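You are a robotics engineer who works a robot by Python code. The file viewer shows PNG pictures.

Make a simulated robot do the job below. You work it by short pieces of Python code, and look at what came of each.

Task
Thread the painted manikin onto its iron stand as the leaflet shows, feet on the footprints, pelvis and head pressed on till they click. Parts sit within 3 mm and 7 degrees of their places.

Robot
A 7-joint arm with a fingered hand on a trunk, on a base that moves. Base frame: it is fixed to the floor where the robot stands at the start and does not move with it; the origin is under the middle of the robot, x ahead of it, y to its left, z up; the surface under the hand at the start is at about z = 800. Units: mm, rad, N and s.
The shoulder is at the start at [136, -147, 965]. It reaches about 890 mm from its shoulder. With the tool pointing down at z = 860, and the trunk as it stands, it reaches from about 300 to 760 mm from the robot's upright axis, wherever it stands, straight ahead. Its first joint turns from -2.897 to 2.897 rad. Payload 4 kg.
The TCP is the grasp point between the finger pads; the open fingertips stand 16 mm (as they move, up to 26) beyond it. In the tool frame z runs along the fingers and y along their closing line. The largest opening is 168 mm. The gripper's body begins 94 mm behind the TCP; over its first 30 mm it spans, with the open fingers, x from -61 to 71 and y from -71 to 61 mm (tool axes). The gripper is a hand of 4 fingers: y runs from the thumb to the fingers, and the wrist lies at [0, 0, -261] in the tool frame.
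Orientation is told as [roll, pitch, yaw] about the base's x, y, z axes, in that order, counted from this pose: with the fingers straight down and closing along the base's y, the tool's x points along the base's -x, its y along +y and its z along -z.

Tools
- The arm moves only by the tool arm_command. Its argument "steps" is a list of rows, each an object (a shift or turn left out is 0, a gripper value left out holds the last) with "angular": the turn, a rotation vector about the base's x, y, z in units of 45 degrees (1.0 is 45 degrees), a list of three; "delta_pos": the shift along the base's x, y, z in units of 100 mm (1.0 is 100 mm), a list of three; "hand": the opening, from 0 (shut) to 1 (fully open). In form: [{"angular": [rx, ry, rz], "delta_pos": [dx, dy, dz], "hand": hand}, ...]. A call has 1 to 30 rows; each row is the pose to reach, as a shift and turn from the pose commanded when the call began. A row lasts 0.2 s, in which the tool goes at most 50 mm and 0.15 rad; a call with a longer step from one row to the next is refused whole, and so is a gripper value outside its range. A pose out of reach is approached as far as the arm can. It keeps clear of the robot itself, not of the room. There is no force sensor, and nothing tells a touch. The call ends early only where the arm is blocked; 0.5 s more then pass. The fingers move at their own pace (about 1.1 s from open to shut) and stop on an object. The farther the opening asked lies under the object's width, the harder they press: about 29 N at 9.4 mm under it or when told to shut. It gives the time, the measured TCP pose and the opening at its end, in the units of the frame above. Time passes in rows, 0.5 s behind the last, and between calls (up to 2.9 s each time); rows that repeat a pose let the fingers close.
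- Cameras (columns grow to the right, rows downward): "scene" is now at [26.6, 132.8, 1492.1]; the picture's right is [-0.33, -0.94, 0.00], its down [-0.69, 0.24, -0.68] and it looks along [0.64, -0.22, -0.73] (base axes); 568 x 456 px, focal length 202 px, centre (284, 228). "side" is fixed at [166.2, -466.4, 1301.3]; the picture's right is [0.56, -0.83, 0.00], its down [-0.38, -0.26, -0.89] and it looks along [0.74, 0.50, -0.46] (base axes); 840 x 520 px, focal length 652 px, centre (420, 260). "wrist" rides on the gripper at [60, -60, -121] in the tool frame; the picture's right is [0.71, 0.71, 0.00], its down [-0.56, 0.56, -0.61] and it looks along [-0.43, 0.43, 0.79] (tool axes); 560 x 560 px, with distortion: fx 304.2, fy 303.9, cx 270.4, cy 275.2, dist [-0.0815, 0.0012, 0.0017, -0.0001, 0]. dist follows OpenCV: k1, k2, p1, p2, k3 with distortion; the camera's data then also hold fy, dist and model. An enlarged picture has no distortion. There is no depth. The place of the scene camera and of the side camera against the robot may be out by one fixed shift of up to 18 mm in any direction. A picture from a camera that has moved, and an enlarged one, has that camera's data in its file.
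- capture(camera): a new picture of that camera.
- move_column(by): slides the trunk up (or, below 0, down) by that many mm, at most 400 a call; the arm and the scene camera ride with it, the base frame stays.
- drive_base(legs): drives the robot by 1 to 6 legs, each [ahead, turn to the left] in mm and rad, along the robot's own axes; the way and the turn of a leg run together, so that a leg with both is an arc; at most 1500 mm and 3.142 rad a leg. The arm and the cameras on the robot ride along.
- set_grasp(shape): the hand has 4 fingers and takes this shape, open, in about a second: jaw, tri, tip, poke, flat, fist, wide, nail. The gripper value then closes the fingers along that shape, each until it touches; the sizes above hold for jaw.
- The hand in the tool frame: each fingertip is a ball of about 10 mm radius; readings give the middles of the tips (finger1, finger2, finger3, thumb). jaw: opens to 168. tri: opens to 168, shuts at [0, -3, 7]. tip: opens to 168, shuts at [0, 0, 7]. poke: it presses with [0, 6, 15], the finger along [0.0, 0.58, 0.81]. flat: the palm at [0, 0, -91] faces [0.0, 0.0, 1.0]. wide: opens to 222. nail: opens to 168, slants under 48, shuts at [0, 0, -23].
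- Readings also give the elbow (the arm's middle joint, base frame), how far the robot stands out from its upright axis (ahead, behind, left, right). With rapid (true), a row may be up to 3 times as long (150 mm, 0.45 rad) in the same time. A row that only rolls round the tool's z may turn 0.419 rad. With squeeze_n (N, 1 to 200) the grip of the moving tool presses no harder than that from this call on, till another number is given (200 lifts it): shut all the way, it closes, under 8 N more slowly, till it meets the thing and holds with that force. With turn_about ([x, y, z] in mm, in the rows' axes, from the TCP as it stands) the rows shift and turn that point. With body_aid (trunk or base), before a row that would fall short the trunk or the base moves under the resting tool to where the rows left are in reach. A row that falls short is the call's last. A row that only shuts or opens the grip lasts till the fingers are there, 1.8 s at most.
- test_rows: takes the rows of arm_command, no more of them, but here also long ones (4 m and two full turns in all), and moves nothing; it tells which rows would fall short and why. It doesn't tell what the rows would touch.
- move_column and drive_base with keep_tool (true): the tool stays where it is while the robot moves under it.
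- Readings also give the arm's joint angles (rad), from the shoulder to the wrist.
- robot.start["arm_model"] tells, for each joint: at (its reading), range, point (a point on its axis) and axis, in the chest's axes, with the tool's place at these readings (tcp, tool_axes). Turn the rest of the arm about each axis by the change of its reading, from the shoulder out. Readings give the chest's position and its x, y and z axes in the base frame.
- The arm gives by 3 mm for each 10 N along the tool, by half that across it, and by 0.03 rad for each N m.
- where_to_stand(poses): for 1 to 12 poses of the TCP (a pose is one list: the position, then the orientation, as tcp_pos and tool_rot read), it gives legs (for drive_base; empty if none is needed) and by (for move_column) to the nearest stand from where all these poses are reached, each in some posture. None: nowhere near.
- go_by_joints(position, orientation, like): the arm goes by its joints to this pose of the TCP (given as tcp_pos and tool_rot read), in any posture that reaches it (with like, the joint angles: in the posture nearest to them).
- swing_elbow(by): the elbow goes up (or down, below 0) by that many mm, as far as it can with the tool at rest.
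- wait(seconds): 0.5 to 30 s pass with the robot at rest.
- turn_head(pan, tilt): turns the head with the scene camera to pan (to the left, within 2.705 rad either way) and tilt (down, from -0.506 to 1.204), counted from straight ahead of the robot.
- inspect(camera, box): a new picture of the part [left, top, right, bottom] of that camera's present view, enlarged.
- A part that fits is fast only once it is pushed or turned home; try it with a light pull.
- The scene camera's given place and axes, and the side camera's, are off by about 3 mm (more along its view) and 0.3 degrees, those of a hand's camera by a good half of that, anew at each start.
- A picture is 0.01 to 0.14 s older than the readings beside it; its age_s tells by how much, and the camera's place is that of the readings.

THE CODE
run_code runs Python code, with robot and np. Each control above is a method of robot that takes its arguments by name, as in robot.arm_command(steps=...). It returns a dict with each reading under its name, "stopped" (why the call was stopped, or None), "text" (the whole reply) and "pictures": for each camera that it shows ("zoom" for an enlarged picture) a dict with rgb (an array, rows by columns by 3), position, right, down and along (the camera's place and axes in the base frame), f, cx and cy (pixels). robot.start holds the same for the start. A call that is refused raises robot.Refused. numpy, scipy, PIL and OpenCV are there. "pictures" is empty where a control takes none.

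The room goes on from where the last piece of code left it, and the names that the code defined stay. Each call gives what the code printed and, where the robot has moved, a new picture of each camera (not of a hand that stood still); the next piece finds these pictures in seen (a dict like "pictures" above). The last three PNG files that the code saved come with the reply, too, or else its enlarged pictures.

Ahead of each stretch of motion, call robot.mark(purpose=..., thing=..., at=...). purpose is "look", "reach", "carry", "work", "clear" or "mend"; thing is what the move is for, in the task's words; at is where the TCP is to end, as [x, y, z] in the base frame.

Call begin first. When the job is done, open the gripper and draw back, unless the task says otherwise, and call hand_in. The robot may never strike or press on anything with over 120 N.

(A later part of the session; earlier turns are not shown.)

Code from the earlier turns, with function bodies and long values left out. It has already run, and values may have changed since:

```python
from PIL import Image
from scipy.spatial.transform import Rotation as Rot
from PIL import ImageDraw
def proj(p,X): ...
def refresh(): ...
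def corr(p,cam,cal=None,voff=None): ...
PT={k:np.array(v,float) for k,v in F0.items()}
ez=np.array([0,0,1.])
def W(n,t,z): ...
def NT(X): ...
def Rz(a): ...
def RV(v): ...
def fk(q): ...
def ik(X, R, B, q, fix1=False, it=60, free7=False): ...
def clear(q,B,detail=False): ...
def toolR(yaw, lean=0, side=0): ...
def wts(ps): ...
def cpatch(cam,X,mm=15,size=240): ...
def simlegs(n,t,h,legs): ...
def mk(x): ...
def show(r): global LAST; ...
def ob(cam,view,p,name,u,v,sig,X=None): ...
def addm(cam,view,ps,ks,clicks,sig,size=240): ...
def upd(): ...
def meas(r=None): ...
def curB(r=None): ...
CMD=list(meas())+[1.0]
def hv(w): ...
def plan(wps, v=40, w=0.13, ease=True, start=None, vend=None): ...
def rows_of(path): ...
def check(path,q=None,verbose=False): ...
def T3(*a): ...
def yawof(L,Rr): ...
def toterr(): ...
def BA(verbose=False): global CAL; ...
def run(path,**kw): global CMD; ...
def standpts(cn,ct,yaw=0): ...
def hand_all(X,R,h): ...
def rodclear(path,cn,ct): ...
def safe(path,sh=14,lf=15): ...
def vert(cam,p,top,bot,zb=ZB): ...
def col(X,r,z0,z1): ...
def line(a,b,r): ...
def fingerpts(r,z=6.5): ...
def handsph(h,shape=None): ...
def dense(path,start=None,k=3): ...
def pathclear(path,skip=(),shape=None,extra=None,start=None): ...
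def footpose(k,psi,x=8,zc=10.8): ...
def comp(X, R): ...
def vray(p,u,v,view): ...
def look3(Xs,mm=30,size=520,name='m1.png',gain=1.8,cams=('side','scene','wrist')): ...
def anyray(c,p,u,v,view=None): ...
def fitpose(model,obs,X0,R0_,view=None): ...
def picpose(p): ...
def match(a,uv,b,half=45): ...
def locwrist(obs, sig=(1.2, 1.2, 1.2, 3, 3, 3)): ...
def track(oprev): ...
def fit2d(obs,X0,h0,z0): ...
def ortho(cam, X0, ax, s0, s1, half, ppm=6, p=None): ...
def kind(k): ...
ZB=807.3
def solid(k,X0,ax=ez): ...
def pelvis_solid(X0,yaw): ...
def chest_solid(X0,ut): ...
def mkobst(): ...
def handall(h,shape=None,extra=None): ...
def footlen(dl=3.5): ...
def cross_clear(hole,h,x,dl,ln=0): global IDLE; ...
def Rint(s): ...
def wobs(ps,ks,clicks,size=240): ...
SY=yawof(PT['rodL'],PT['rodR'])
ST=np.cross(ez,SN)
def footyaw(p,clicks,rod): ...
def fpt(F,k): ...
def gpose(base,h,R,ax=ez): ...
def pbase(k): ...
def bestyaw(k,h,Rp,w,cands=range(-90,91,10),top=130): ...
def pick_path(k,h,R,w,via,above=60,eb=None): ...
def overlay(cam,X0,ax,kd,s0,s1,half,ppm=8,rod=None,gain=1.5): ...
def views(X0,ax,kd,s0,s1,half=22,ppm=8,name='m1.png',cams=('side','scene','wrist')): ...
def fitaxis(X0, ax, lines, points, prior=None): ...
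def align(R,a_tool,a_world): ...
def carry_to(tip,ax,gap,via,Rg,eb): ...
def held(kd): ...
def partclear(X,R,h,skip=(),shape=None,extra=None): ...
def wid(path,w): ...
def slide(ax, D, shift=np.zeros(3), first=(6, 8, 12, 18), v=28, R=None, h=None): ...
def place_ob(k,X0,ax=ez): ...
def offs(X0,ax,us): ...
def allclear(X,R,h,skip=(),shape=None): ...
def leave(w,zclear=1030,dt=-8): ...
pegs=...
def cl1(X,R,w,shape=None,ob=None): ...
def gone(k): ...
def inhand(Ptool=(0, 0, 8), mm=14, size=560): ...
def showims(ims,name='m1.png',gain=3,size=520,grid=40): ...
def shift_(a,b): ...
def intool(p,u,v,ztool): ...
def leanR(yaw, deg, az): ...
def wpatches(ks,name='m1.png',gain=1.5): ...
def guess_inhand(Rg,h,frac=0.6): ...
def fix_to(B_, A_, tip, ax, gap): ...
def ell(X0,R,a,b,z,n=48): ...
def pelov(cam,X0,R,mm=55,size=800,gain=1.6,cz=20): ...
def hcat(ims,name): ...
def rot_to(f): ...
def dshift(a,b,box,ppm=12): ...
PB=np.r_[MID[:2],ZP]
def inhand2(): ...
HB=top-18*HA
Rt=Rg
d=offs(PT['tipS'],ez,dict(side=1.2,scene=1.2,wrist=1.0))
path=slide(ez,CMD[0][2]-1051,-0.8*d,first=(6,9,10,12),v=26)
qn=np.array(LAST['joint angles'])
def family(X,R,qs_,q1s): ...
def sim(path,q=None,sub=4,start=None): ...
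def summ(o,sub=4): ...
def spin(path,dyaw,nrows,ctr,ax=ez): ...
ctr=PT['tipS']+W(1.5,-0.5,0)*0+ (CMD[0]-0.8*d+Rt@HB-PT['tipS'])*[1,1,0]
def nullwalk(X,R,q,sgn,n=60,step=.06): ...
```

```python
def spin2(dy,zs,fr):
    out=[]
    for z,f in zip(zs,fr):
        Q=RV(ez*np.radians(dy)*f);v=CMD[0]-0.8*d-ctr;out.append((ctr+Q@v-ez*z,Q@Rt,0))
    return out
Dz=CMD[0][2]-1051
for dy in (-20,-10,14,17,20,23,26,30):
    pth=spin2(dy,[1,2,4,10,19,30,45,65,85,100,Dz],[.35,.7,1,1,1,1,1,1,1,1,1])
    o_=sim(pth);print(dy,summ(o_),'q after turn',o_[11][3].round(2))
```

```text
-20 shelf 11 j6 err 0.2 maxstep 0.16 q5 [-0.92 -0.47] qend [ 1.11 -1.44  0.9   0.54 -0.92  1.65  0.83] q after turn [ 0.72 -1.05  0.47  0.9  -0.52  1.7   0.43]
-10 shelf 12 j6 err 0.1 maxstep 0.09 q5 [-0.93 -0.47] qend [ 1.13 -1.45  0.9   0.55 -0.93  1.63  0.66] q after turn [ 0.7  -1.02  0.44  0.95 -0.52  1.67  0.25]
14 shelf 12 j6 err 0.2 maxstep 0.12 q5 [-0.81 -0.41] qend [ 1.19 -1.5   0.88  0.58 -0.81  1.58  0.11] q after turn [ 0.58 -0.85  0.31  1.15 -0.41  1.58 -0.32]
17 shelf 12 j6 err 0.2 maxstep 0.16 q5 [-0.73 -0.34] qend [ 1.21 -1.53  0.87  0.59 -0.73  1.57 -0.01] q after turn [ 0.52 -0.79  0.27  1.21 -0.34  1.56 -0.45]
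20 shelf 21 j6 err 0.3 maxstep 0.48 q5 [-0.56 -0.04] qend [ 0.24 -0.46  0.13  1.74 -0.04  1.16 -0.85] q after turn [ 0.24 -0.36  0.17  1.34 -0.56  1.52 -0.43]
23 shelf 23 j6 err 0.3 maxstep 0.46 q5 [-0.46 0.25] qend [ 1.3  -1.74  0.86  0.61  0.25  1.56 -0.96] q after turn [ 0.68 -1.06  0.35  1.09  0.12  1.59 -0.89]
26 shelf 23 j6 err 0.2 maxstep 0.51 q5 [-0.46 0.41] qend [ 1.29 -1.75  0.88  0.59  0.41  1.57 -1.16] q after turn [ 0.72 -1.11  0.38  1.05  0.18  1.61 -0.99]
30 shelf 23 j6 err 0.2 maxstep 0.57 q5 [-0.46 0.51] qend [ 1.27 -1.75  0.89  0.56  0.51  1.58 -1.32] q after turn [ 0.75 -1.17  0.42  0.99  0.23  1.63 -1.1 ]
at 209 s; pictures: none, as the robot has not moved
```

```python
o_=nullwalk(CMD[0],Rt,qn,-1,n=80)
for q,ezz,c in o_[50::4]: print(q.round(2),round(ezz,1),c)
robot.mark(purpose='carry',thing='waist bead (elbow raised to keep the arm off the shelf)',at=[float(x) for x in CMD[0]])
r=robot.swing_elbow(by=27);show(r);print(r['text'][-300:]);refresh();print(r['elbow'],clear(np.array(r['joint angles']),curB()))
o=views(PT['tipS'],ez,'waist',-30,45,half=26,ppm=9,name='m2.png')
```

```text
[-0.33  0.37  0.11  1.4  -0.11  1.53 -0.68] 1362.4 (27, 'hand', 89, 'l1')
[-0.26  0.22  0.09  1.42  0.04  1.52 -0.77] 1363.4 (27, 'hand', 85, 'l1')
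[-0.17  0.07  0.09  1.43  0.19  1.52 -0.85] 1363.8 (27, 'hand', 82, 'l1')
[-0.1  -0.07  0.1   1.42  0.34  1.52 -0.93] 1363.3 (27, 'hand', 80, 'l1')
[-0.05 -0.18  0.11  1.39  0.51  1.53 -1.04] 1362.2 (27, 'hand', 79, 'l1')
[-0.06 -0.2   0.14  1.36  0.69  1.53 -1.19] 1360.4 (27, 'hand', 79, 'l1')
[-0.13 -0.11  0.16  1.33  0.82  1.54 -1.34] 1358.6 (26, 'j6', 80, 'l1')
[-0.25  0.05  0.18  1.3   0.87  1.55 -1.44] 1356.9 (24, 'j6', 85, 'l1')
t 212.0 stop None tcp [751.4, 157.1, 1154.5] nt [ 717.1   273.96 1154.5 ] rot [0.079, -0.065, -0.988] w 29.4
 q [-0.374, 0.543, 0.168, 1.332, -0.653, 1.534, -0.272] base [160.2, 213.8, -0.168] chest [159.7, 212.3, 1106.1] trunk [-590.0, 0.0]
 tips [[22.6, 0.0, 6.6], [-0.4, 21.3, 6.5], [-24.6, -0.2, 6.5], [-0.9, -24.8, 7.4]]
, 1359.3]
trunk travel left (down, up): [-590.0, 0.0]
robot x, y, heading: [160.2, 213.8, -0.168]
stands out: [647.0, 263.0, 267.0, 267.0]
chest position: [159.7, 212.3, 1106.1]
chest axes: [[0.9853, -0.1709, -0.0002], [0.1709, 0.9853, 0.0002], [0.0002, -0.0003, 1.0]]
head pan, tilt: [-0.335, 0.822]
[458.5, 209.7, 1359.3] (27, 'j6', 91, 'l1')
at 212 s; pictures: scene, wrist, side, m2.png
```

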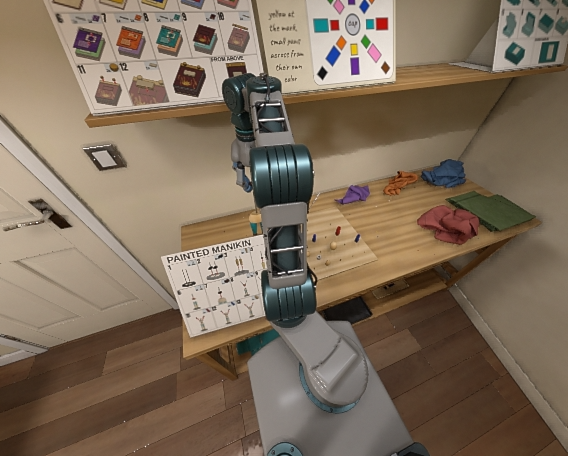

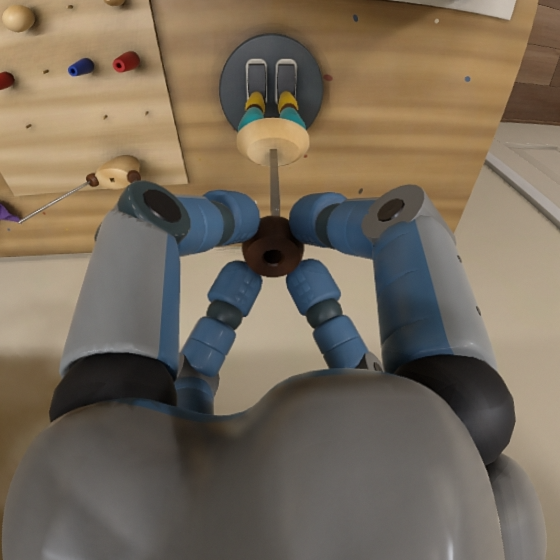

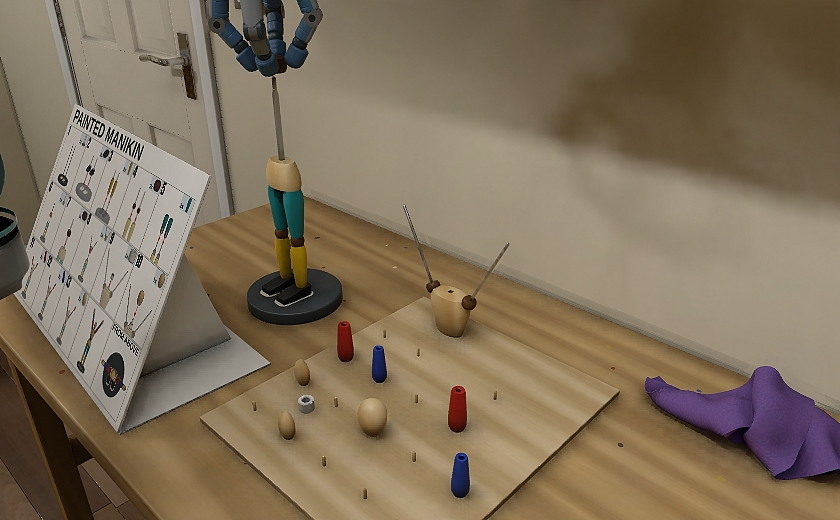

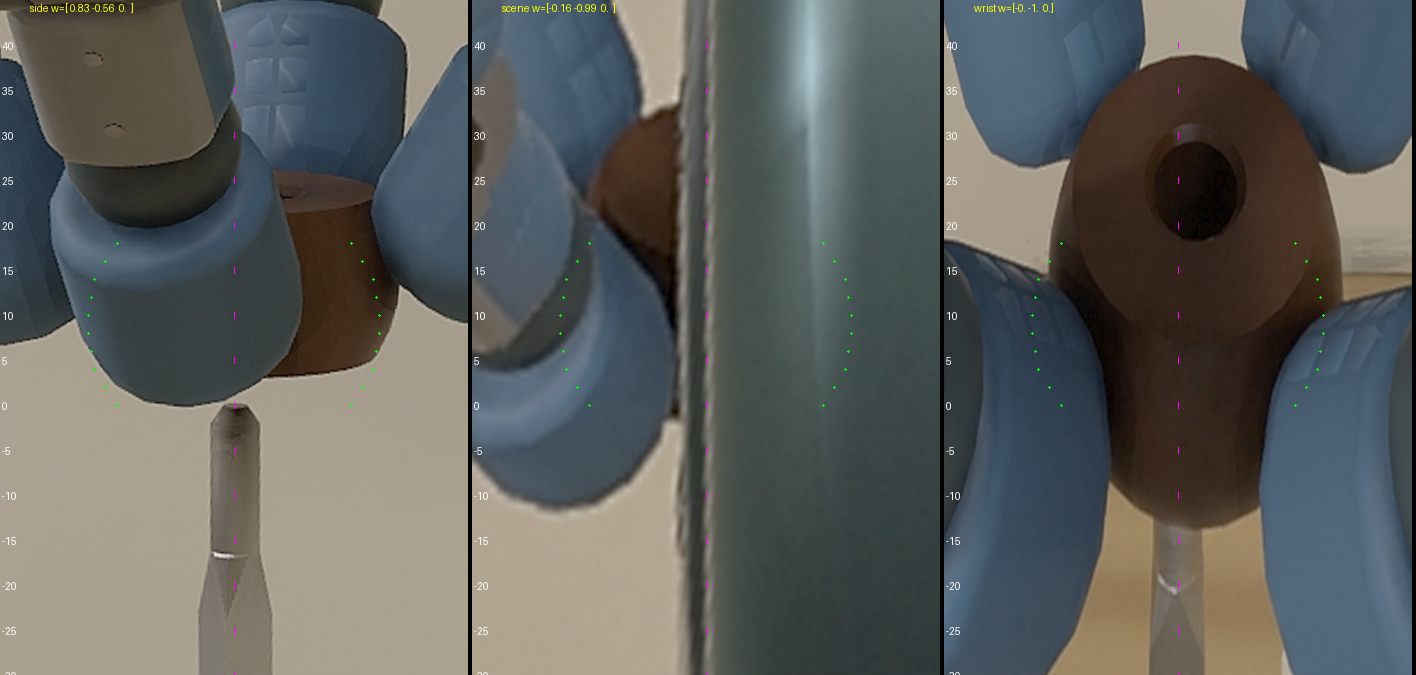

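```python
d=offs(PT['tipS'],ez,dict(side=1.8,scene=1.9,wrist=2.0))
path=slide(ez,CMD[0][2]-1052,-0.85*d,first=(3,8,10,12),v=26)
o_=sim(path);print(summ(o_));safe(path,sh=18,lf=20);assert min(x[0] for x in o_)>=18 and o_[-1][3][5]<1.4
robot.mark(purpose='carry',thing='waist bead onto the spine',at=[float(x) for x in path[-1][0]])
r=run(path)
o=views(PB,ez,'waist',15,150,half=35,ppm=6,name='m2.png')
Xch=np.r_[PT['chest'][:2],ZB]
P=look3(Xch+ez*75,105,800,'m3.png',cams=('side','scene'),gain=1.5)
```

```text
offset nt [ 0.78 -2.04  0.  ] res [-0.   -0.01  0.02  0.  ]
shelf 18 j6 err 0.2 maxstep 0.21 q5 [-0.86 -0.66] qend [-1.33  1.68  0.82  0.68 -0.86  1.52 -0.25]
rows 8 shelf 18 leaflet 88 ikerr 0.1 q [-1.34  1.69  0.82  0.68 -0.84  1.52 -0.27]
Traceback (most recent call last):
  File "code176", line 3, in <module>
    o_=sim(path);print(summ(o_));safe(path,sh=18,lf=20);assert min(x[0] for x in o_)>=18 and o_[-1][3][5]<1.4
                                                               ^^^^^^^^^^^^^^^^^^^^^^^^^^^^^^^^^^^^^^^^^^^^^^
AssertionError
at 212 s; pictures: none, as the robot has not moved
```

```python
r=robot.swing_elbow(by=20);show(r);refresh();print(r['elbow'],clear(np.array(r['joint angles']),curB()))
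print(summ(sim(path)))
o=views(PT['tipS'],ez,'waist',-30,45,half=26,ppm=9,name='m2.png')
```

```text
t 213.0 stop None tcp [751.3, 156.8, 1154.7] nt [ 717.04  273.65 1154.7 ] rot [0.079, -0.065, -0.988] w 29.3
 q [-0.272, 0.295, 0.098, 1.419, -0.145, 1.522, -0.635] base [160.2, 213.8, -0.168] chest [158.8, 212.5, 1106.4] trunk [-590.0, 0.0]
 tips [[22.6, 0.0, 6.6], [-0.4, 21.3, 6.5], [-24.6, -0.2, 6.5], [-0.9, -24.8, 7.4]]
[443.8, 206.9, 1363.2] (28, 'hand', 87, 'l1')
shelf 28 hand err 0.1 maxstep 0.07 q5 [-0.10 -0.01] qend [-0.4   0.44  0.12  1.75 -0.01  1.16 -0.79]
at 213 s; pictures: scene, wrist, side, m2.png
```

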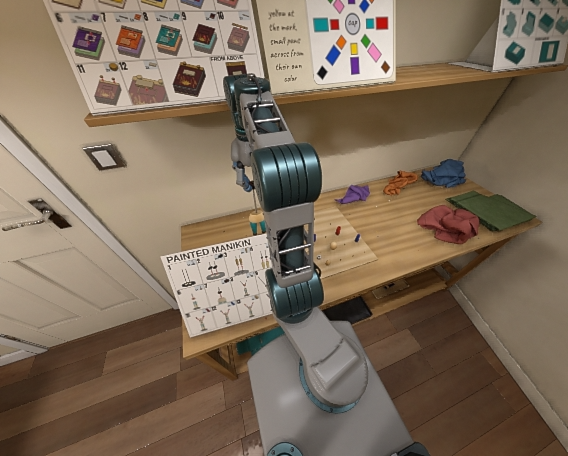

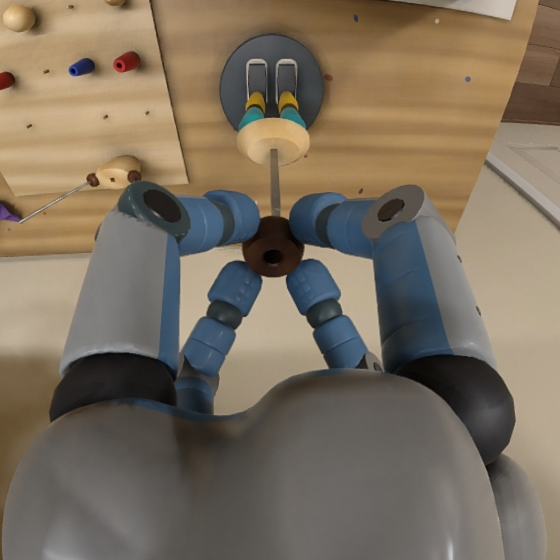

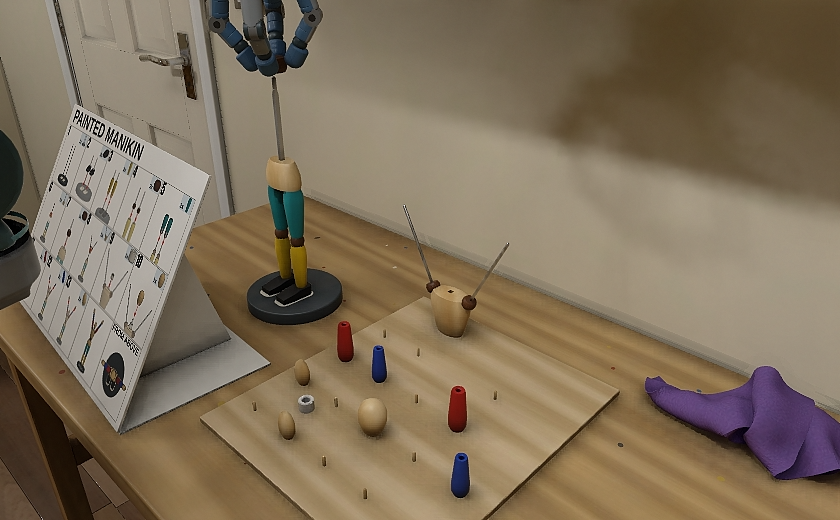

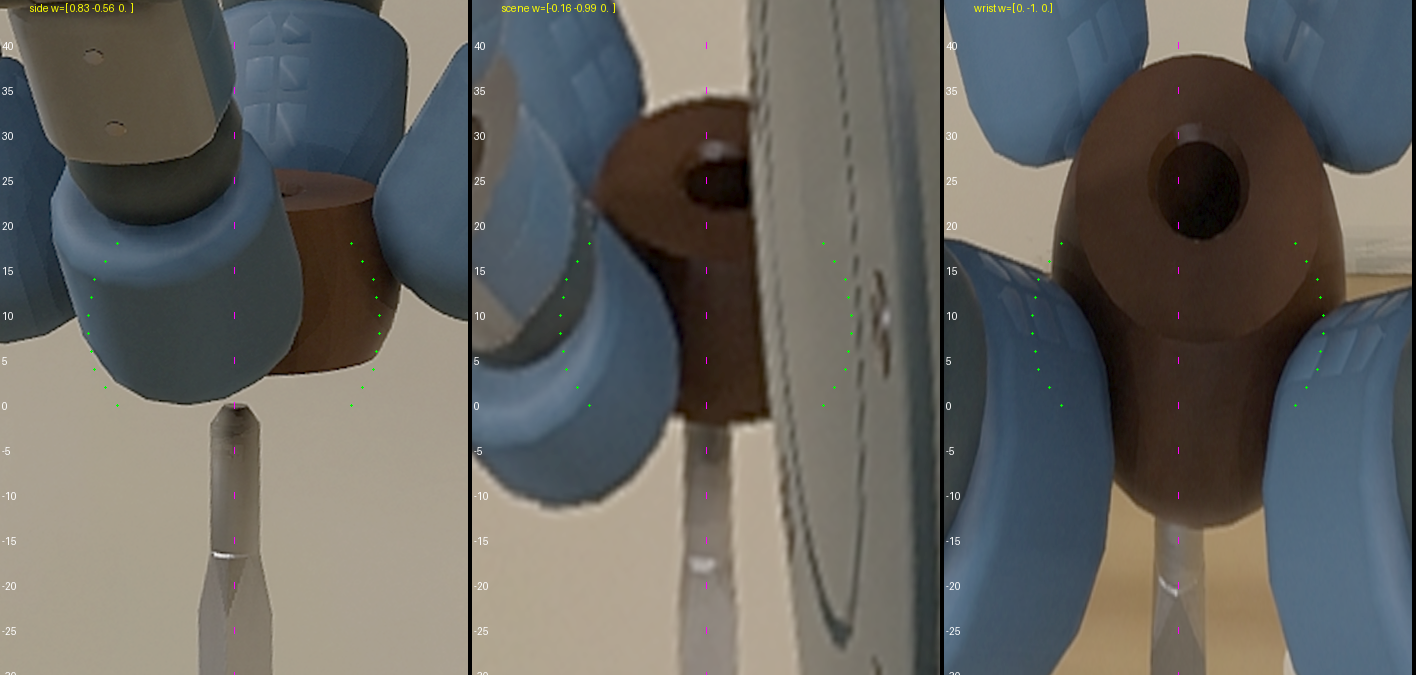

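```python
d=offs(PT['tipS'],ez,dict(side=2.0,scene=2.2,wrist=2.3))
path=slide(ez,CMD[0][2]-1053,-0.85*d,first=(3,8,10,12),v=26)
o_=sim(path);print(summ(o_));safe(path,sh=18,lf=20);assert min(x[0] for x in o_)>=18 and o_[-1][3][5]<1.4
robot.mark(purpose='carry',thing='waist bead onto the spine',at=[float(x) for x in path[-1][0]])
r=run(path)
o=views(PB,ez,'waist',15,150,half=35,ppm=6,name='m2.png')
Xch=np.r_[PT['chest'][:2],ZB]
P=look3(Xch+ez*75,105,800,'m3.png',cams=('side','scene'),gain=1.5)
```

```text
offset nt [ 0.82 -2.34  0.  ] res [-0.   -0.01  0.02  0.  ]
shelf 28 hand err 0.1 maxstep 0.07 q5 [-0.10 -0.01] qend [-0.4   0.44  0.12  1.75 -0.01  1.17 -0.79]
rows 8 shelf 28 leaflet 89 ikerr 0.2 q [-0.4   0.44  0.12  1.75 -0.01  1.17 -0.79]
t 215.1 stop None tcp [750.0, 161.8, 1051.6] nt [ 714.97  278.38 1051.6 ] rot [0.079, -0.065, -0.988] w 29.4
 q [-0.323, 0.335, 0.101, 1.773, -0.016, 1.166, -0.756] base [160.2, 213.8, -0.168] chest [158.9, 212.3, 1105.9] trunk [-590.0, 0.0]
 tips [[22.6, 0.0, 6.6], [-0.3, 22.2, 6.7], [-24.6, -0.2, 6.5], [-0.9, -24.8, 7.4]]
 err nt [-0.8  -0.32 -1.4 ] rot(mrad) [ 5.73  2.62 -1.32]
at 215 s; pictures: scene, wrist, side, m2.png, m3.png
```

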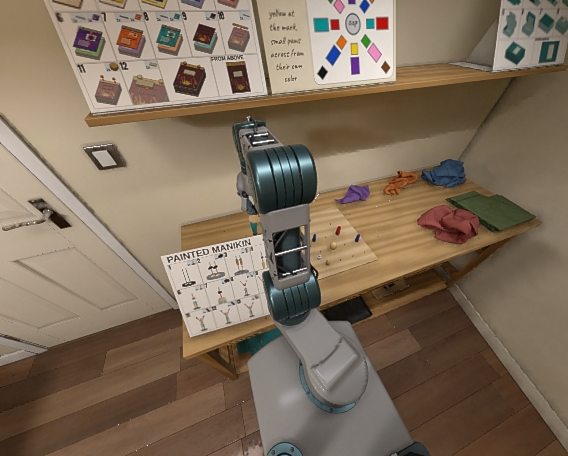

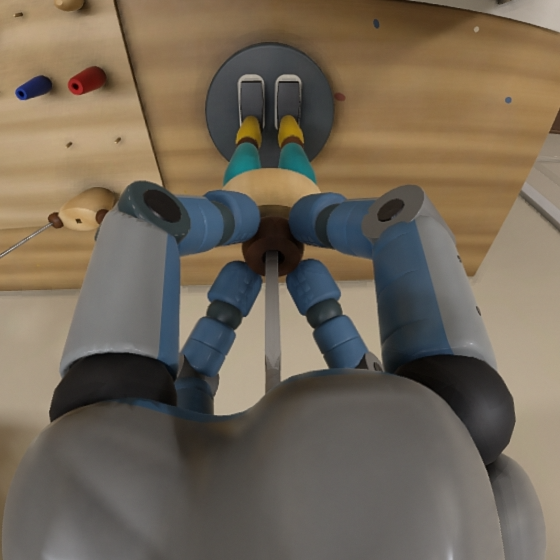

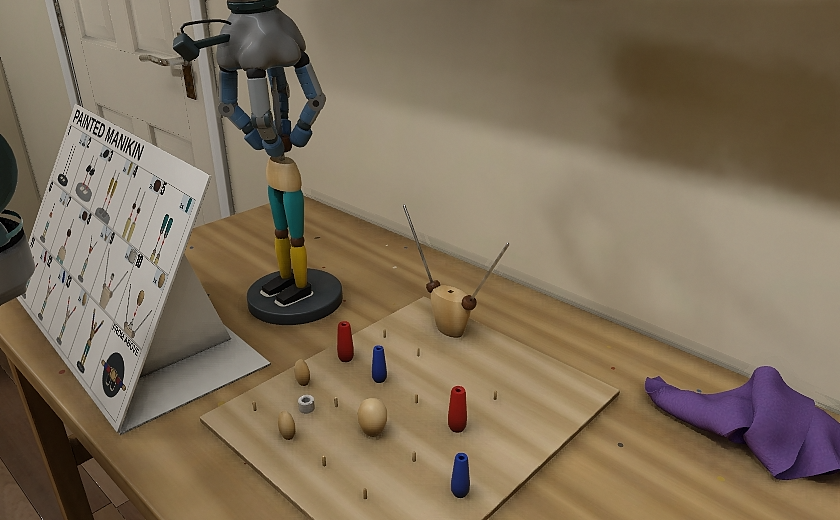

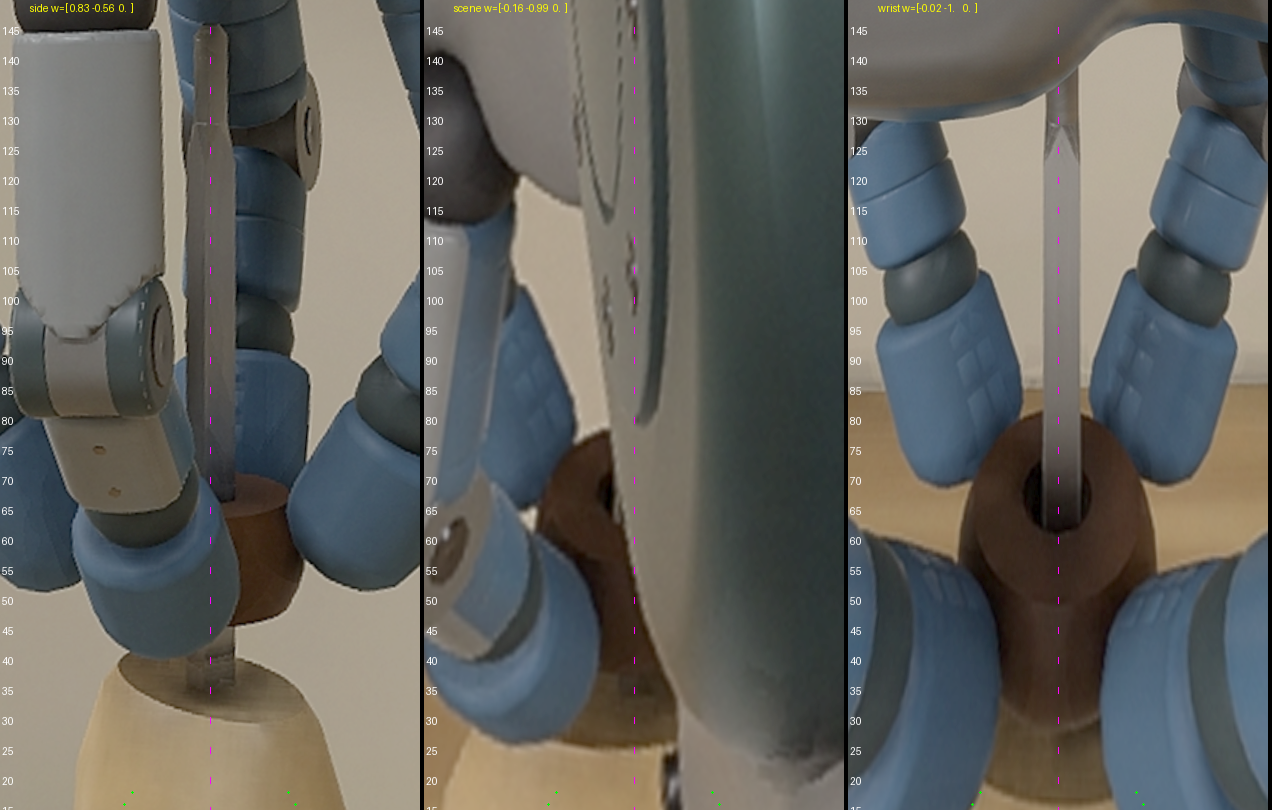

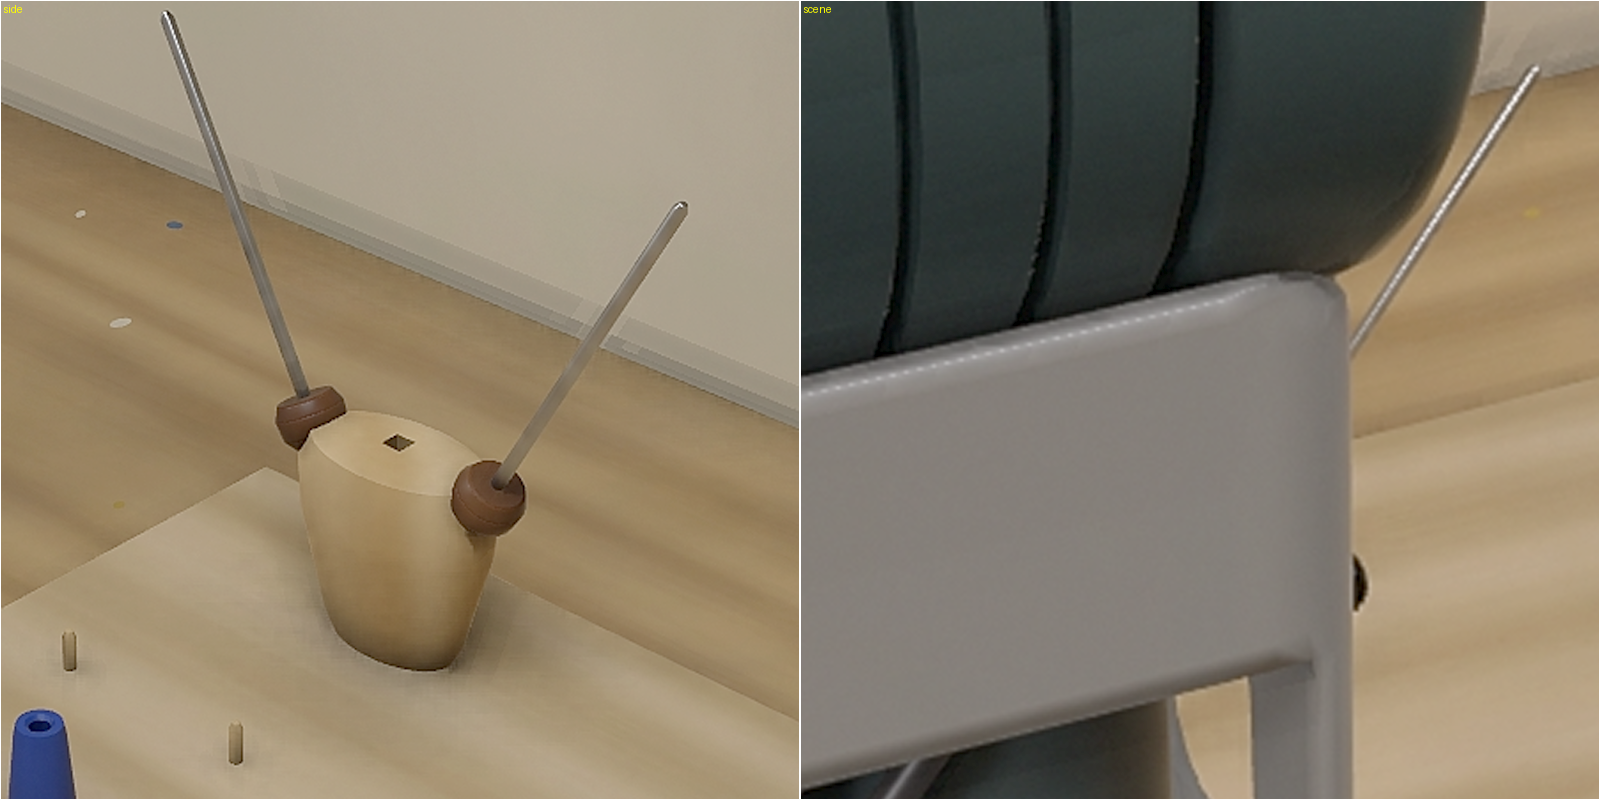

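```python
ut=(PT['armL']-PT['armR']);ut[2]=0;ut/=np.linalg.norm(ut);CHY=np.degrees(np.arctan2(ut[1],ut[0]));print('chest long axis yaw',CHY,'needed',SY+90)
Rc0=Rz(np.radians(CHY))
CHM=[(0,19,13),(6,22,14.5),(20,25.5,16),(36,29,17.3),(50,31,17.8),(62,29.5,15.5)]
def chov(cam,X0,R,mm=55,size=800,gain=1.6,cz=35,rings=None):
    p=cpatch(cam,X0+R[:,2]*cz,mm,size);im=Image.fromarray(np.clip(p['rgb']*gain,0,255).astype(np.uint8));dr=ImageDraw.Draw(im);pc=corr(p,cam)
    def dots(Ps,c,r=1.2):
        for u in proj(pc,np.array(Ps)): dr.ellipse([u[0]-r,u[1]-r,u[0]+r,u[1]+r],fill=c)
    for i,((z,a,b),c) in enumerate(zip(CHM,('lime','cyan','yellow','cyan','yellow','red'))):
        if rings is None or i in rings: dots(ell(X0,R,a,b,z),c)
    for sg in (1,-1): dots([X0+R@[sg*(85.9-s*SA),0,160.7-s*CA] for s in np.arange(0,112,4)],'magenta')
    dots([X0+R@[3.3*a,3.3*b,62] for a in (1,-1) for b in (1,-1)],'blue',1.6)
    return im,p
SA,CA=0.5,0.866
im,pS=chov('side',Xch,Rc0,size=1000,mm=52,cz=42);im.save('m1.png')
```

```text
chest long axis yaw 80.65376877054146 needed 78.63169116444696
at 215 s; pictures: m1.png
```

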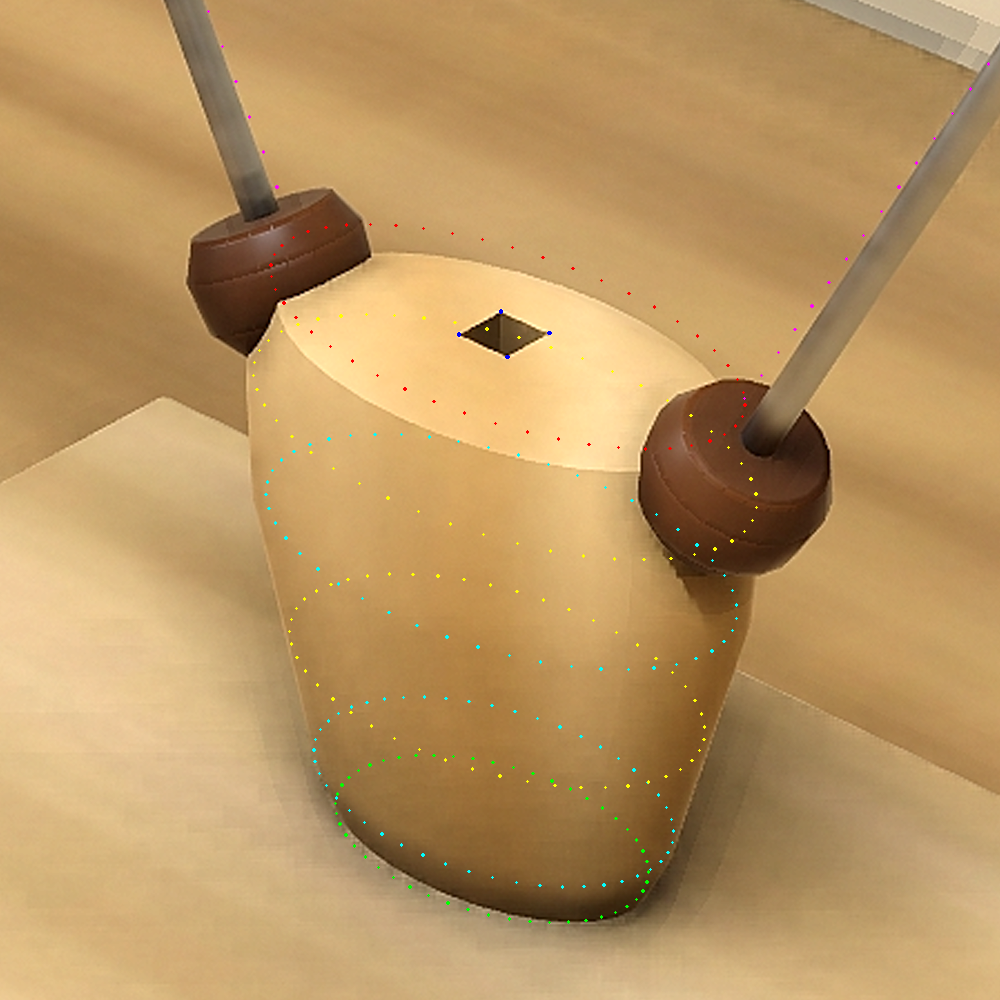

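```python
CHM=[(0,19,13),(6,22,14.5),(20,26,16.3),(42,31.3,18.4),(50,31.3,18),(59,29,15.5)]
SA,CA=np.sin(np.radians(29)),np.cos(np.radians(29))
def chest_solid(X0,ut):
    un=np.cross(ez,ut);out=[]
    for z in (4,12,20,28,36,44,50,55):
        a=np.interp(z,[c[0] for c in CHM],[c[1] for c in CHM]);b=np.interp(z,[c[0] for c in CHM],[c[2] for c in CHM])
        out+=[list(X0+ut*(a-4)*np.cos(s)+un*(b-4)*np.sin(s)+ez*z)+[4] for s in np.linspace(0,6.283,32,endpoint=False)]
    for sg in (1,-1): out+=[list(X0+ut*sg*30.5+ez*60)+[10.5]]+line(X0+ut*sg*32+ez*63,X0+ut*sg*85.9+ez*160.7,2)
    return out
place_ob('waist',PB+ez*36)
k='chest';Rg=Rz(np.radians(CHY-90-SY))@RV(-ST*np.radians(8))@toolR(SY-45,0);w=66
Xg=Xch+ez*46-Rg[:,2]*7;Xc=Xg-W(-1.5,-0.8,0)
st=(CMD[0].copy(),CMD[1].copy(),hv(48));n0,t0,z0=NT(CMD[0])
wps=[(W(n0,t0,1110),toolR(SY-45,8),hv(48)),(W(n0,t0-6,1156),toolR(SY-45,11),hv(48)),(W(n0+2,t0-70,1158),toolR(SY-45,12),hv(55)),(W(742,105,1090),toolR(SY-45,11),hv(w)),(W(788,52,1005),Rg,hv(w)),(Xc+ez*70,Rg,hv(w)),(Xc+ez*35,Rg,hv(w)),(Xc,Rg,hv(w))]
p2=plan(wps,v=42,start=st)
print([np.round(NT(p[0])).tolist() for p in p2])
safe(p2,sh=18);c=pathclear(p2,start=st);print(summ(sim(p2)));print(allclear(Xg,Rg,hv(w)),allclear(Xg,Rg,hv(44)))
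```

```text
[[716.0, 279.0, 1073.0], [716.0, 279.0, 1114.0], [716.0, 274.0, 1154.0], [717.0, 234.0, 1158.0], [719.0, 194.0, 1156.0], [725.0, 158.0, 1138.0], [734.0, 127.0, 1113.0], [745.0, 100.0, 1085.0], [762.0, 76.0, 1056.0], [780.0, 58.0, 1025.0], [793.0, 49.0, 988.0], [800.0, 46.0, 948.0], [801.0, 45.0, 907.0], [801.0, 45.0, 874.0], [801.0, 45.0, 860.0]]
rows 15 shelf 19 leaflet 78 ikerr 0.1 q [ 0.06  0.35  0.76  1.49 -0.08  0.76 -1.14]
parts clear 5.8 chest [801, 45, 860]
shelf 18 j6 err 0.2 maxstep 0.13 q5 [-0.27 -0.01] qend [ 0.06  0.34  0.76  1.49 -0.08  0.76 -1.14]
{'chest': (7.5, 13)} {'chest': (-2.7, 55)}
at 215 s; pictures: none, as the robot has not moved
```

```python
wps=[(W(n0,t0,1110),toolR(SY-45,8),hv(48)),(W(n0,t0-6,1156),toolR(SY-45,11),hv(48)),(W(n0+1,t0-70,1158),toolR(SY-45,12),hv(55)),(W(730,110,1088),toolR(SY-45,12),hv(w)),(W(776,52,1000),toolR(SY-44,9),hv(w)),(Xc+ez*72+W(-2,0,0),Rg,hv(w)),(Xc+ez*35,Rg,hv(w)),(Xc,Rg,hv(w))]
p2=plan(wps,v=42,start=st)
print([np.round(NT(p[0])).tolist() for p in p2])
safe(p2,sh=22);c=pathclear(p2,start=st);print(summ(sim(p2)));assert c>4
robot.mark(purpose='clear',thing='waist bead',at=[float(x) for x in wps[1][0]])
r=run([st],squeeze_n=10)
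robot.mark(purpose='reach',thing='chest',at=[float(x) for x in Xg])
r=run(p2)
PT['pegE']=pegs['pegE']+ez*10;PT['pegL']=W(730.1,99,ZB+10)
ps,ks=wpatches(['chest','pegE','pegL','redL','blueL','armL','armR'])
o=views(PB,ez,'neck',15,160,half=35,ppm=5,name='m2.png',cams=('side','scene'));print(NT(Xg))
```

```text
[[716.0, 279.0, 1073.0], [716.0, 279.0, 1114.0], [716.0, 274.0, 1154.0], [716.0, 235.0, 1158.0], [717.0, 194.0, 1156.0], [721.0, 159.0, 1136.0], [725.0, 130.0, 1109.0], [733.0, 102.0, 1080.0], [748.0, 78.0, 1051.0], [766.0, 59.0, 1021.0], [783.0, 50.0, 985.0], [797.0, 46.0, 947.0], [801.0, 45.0, 907.0], [801.0, 45.0, 874.0], [801.0, 45.0, 860.0]]
rows 15 shelf 36 leaflet 78 ikerr 0.1 q [ 0.06  0.34  0.76  1.49 -0.08  0.76 -1.14]
parts clear 5.8 chest [801, 45, 860]
shelf 35 j6 err 0.2 maxstep 0.13 q5 [-0.26 -0.01] qend [ 0.07  0.33  0.76  1.49 -0.08  0.76 -1.14]
t 216.1 stop None tcp [750.2, 161.9, 1051.8] nt [ 715.15  278.51 1051.8 ] rot [0.079, -0.065, -0.988] w 47.7
 q [-0.323, 0.335, 0.101, 1.773, -0.016, 1.166, -0.756] base [160.2, 213.8, -0.168] chest [158.9, 212.4, 1105.9] trunk [-590.0, 0.0]
 tips [[33.2, -0.2, 7.2], [0.2, 33.5, 7.3], [-32.4, -0.5, 6.3], [0.4, -34.0, 7.3]]
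 err nt [-0.62 -0.19 -1.2 ] rot(mrad) [ 5.73  2.62 -1.32]
t 219.7 stop None tcp [796.7, -82.5, 860.1] nt [799.72  44.54 860.1 ] rot [0.103, -0.1, -0.955] w 64.9
 q [0.099, 0.295, 0.747, 1.517, -0.077, 0.747, -1.129] base [160.2, 213.8, -0.168] chest [158.9, 212.3, 1106.0] trunk [-590.0, 0.0]
 tips [[42.2, -0.2, 7.4], [0.4, 41.9, 6.9], [-41.9, -0.2, 7.1], [0.1, -42.0, 6.9]]
 err nt [-1.65 -0.88 -0.13] rot(mrad) [ 1.73 -3.81 -1.2 ]
[799.87  44.62 860.23]
at 220 s; pictures: scene, wrist, side, m1.png, m2.png
```

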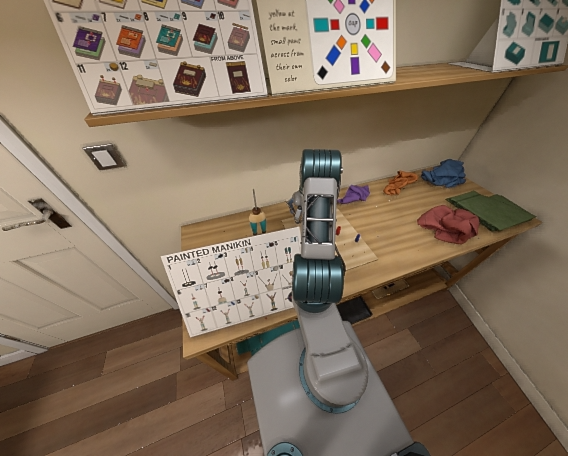

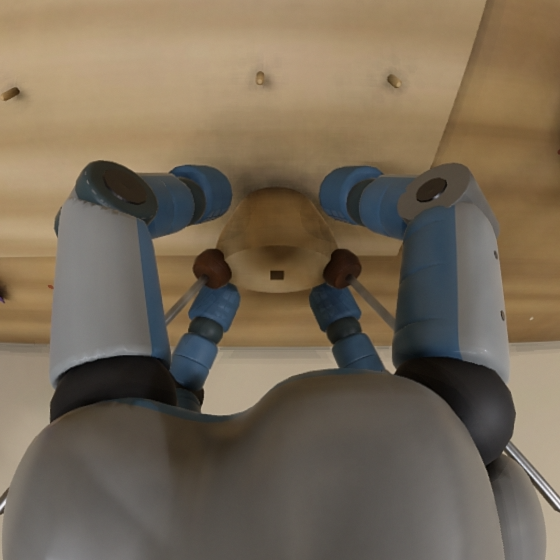

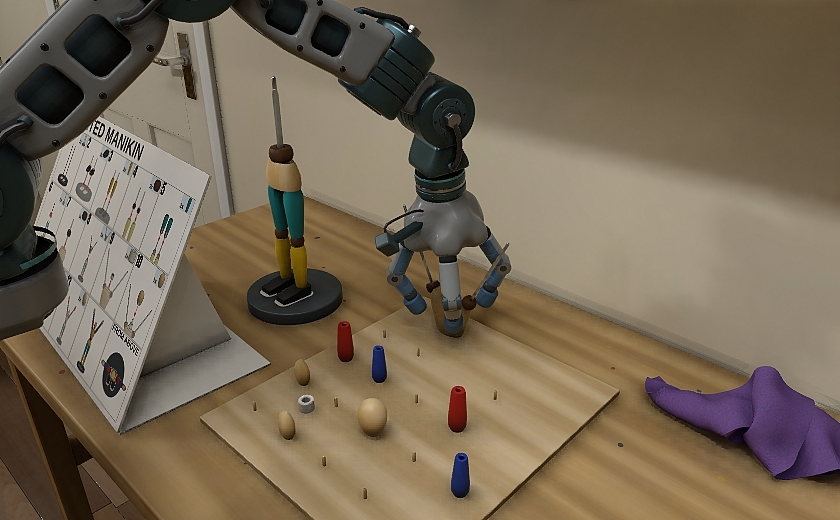

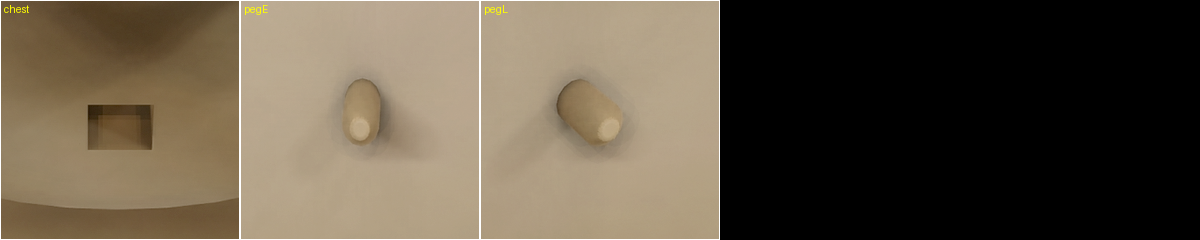

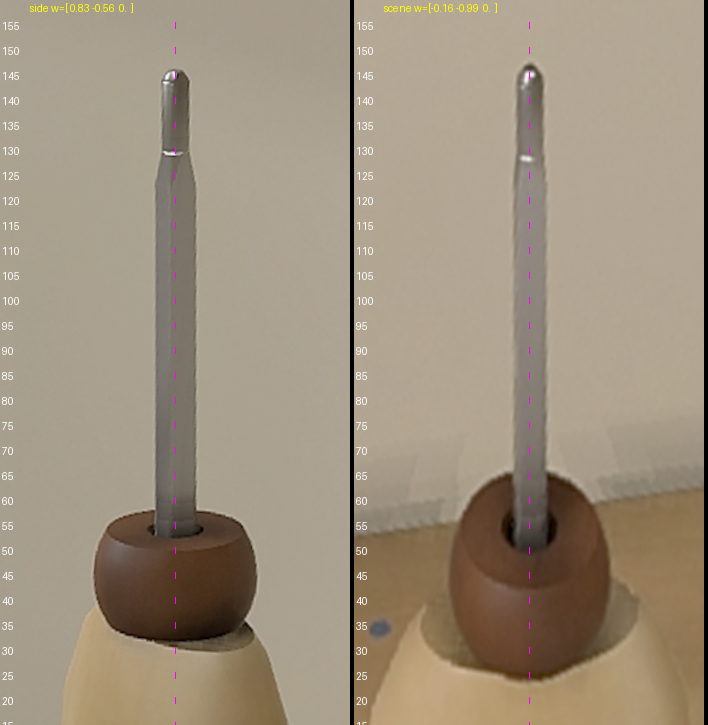

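```python
X0=CMD[0]+W(0.5,0,0)
r=run([(X0,Rg,hv(54)),(X0,Rg,0)],squeeze_n=7)
assert 38<r['width']<54
gone('chest')
robot.mark(purpose='carry',thing='chest',at=[float(x) for x in PT['tipS']+ez*58])
r=run([(X0+ez*z+W(-z*z/250,0,0),Rg,0) for z in (5,16,34,50)])
Xh=Xch+ez*50+W(-10,0,0)
hcat([chov('side',Xh,Rc0,size=900,mm=100,cz=80,rings=(0,5))[0],chov('wrist',Xh,Rc0,size=900,mm=55,cz=50,rings=(0,5))[0]],'m1.png')
```

```text
t 221.2 stop None tcp [796.7, -82.4, 859.9] nt [799.7   44.64 859.9 ] rot [0.1, -0.099, -0.957] w 44.8
 q [0.098, 0.295, 0.747, 1.517, -0.077, 0.747, -1.129] base [160.2, 213.8, -0.168] chest [159.0, 212.2, 1105.9] trunk [-590.0, 0.0]
 tips [[29.5, -0.1, 6.6], [-0.2, 30.0, 6.7], [-30.6, -0.3, 6.3], [-0.3, -30.6, 6.6]]
 err nt [-2.17 -0.78 -0.33] rot(mrad) [ 0.35 -0.98 -3.5 ]
t 222.5 stop None tcp [788.2, -78.3, 909.3] nt [790.66  47.35 909.3 ] rot [0.104, -0.1, -0.956] w 44.7
 q [0.098, 0.302, 0.614, 1.553, -0.086, 0.84, -1.124] base [160.2, 213.8, -0.168] chest [159.2, 212.2, 1105.9] trunk [-590.0, 0.0]
 tips [[29.5, 0.3, 6.6], [-0.2, 30.0, 6.7], [-30.6, -0.3, 6.3], [0.3, -30.5, 6.1]]
 err nt [-1.21  1.93 -0.93] rot(mrad) [ 2.42 -4.52 -2.1 ]
at 223 s; pictures: scene, wrist, side, m1.png
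```

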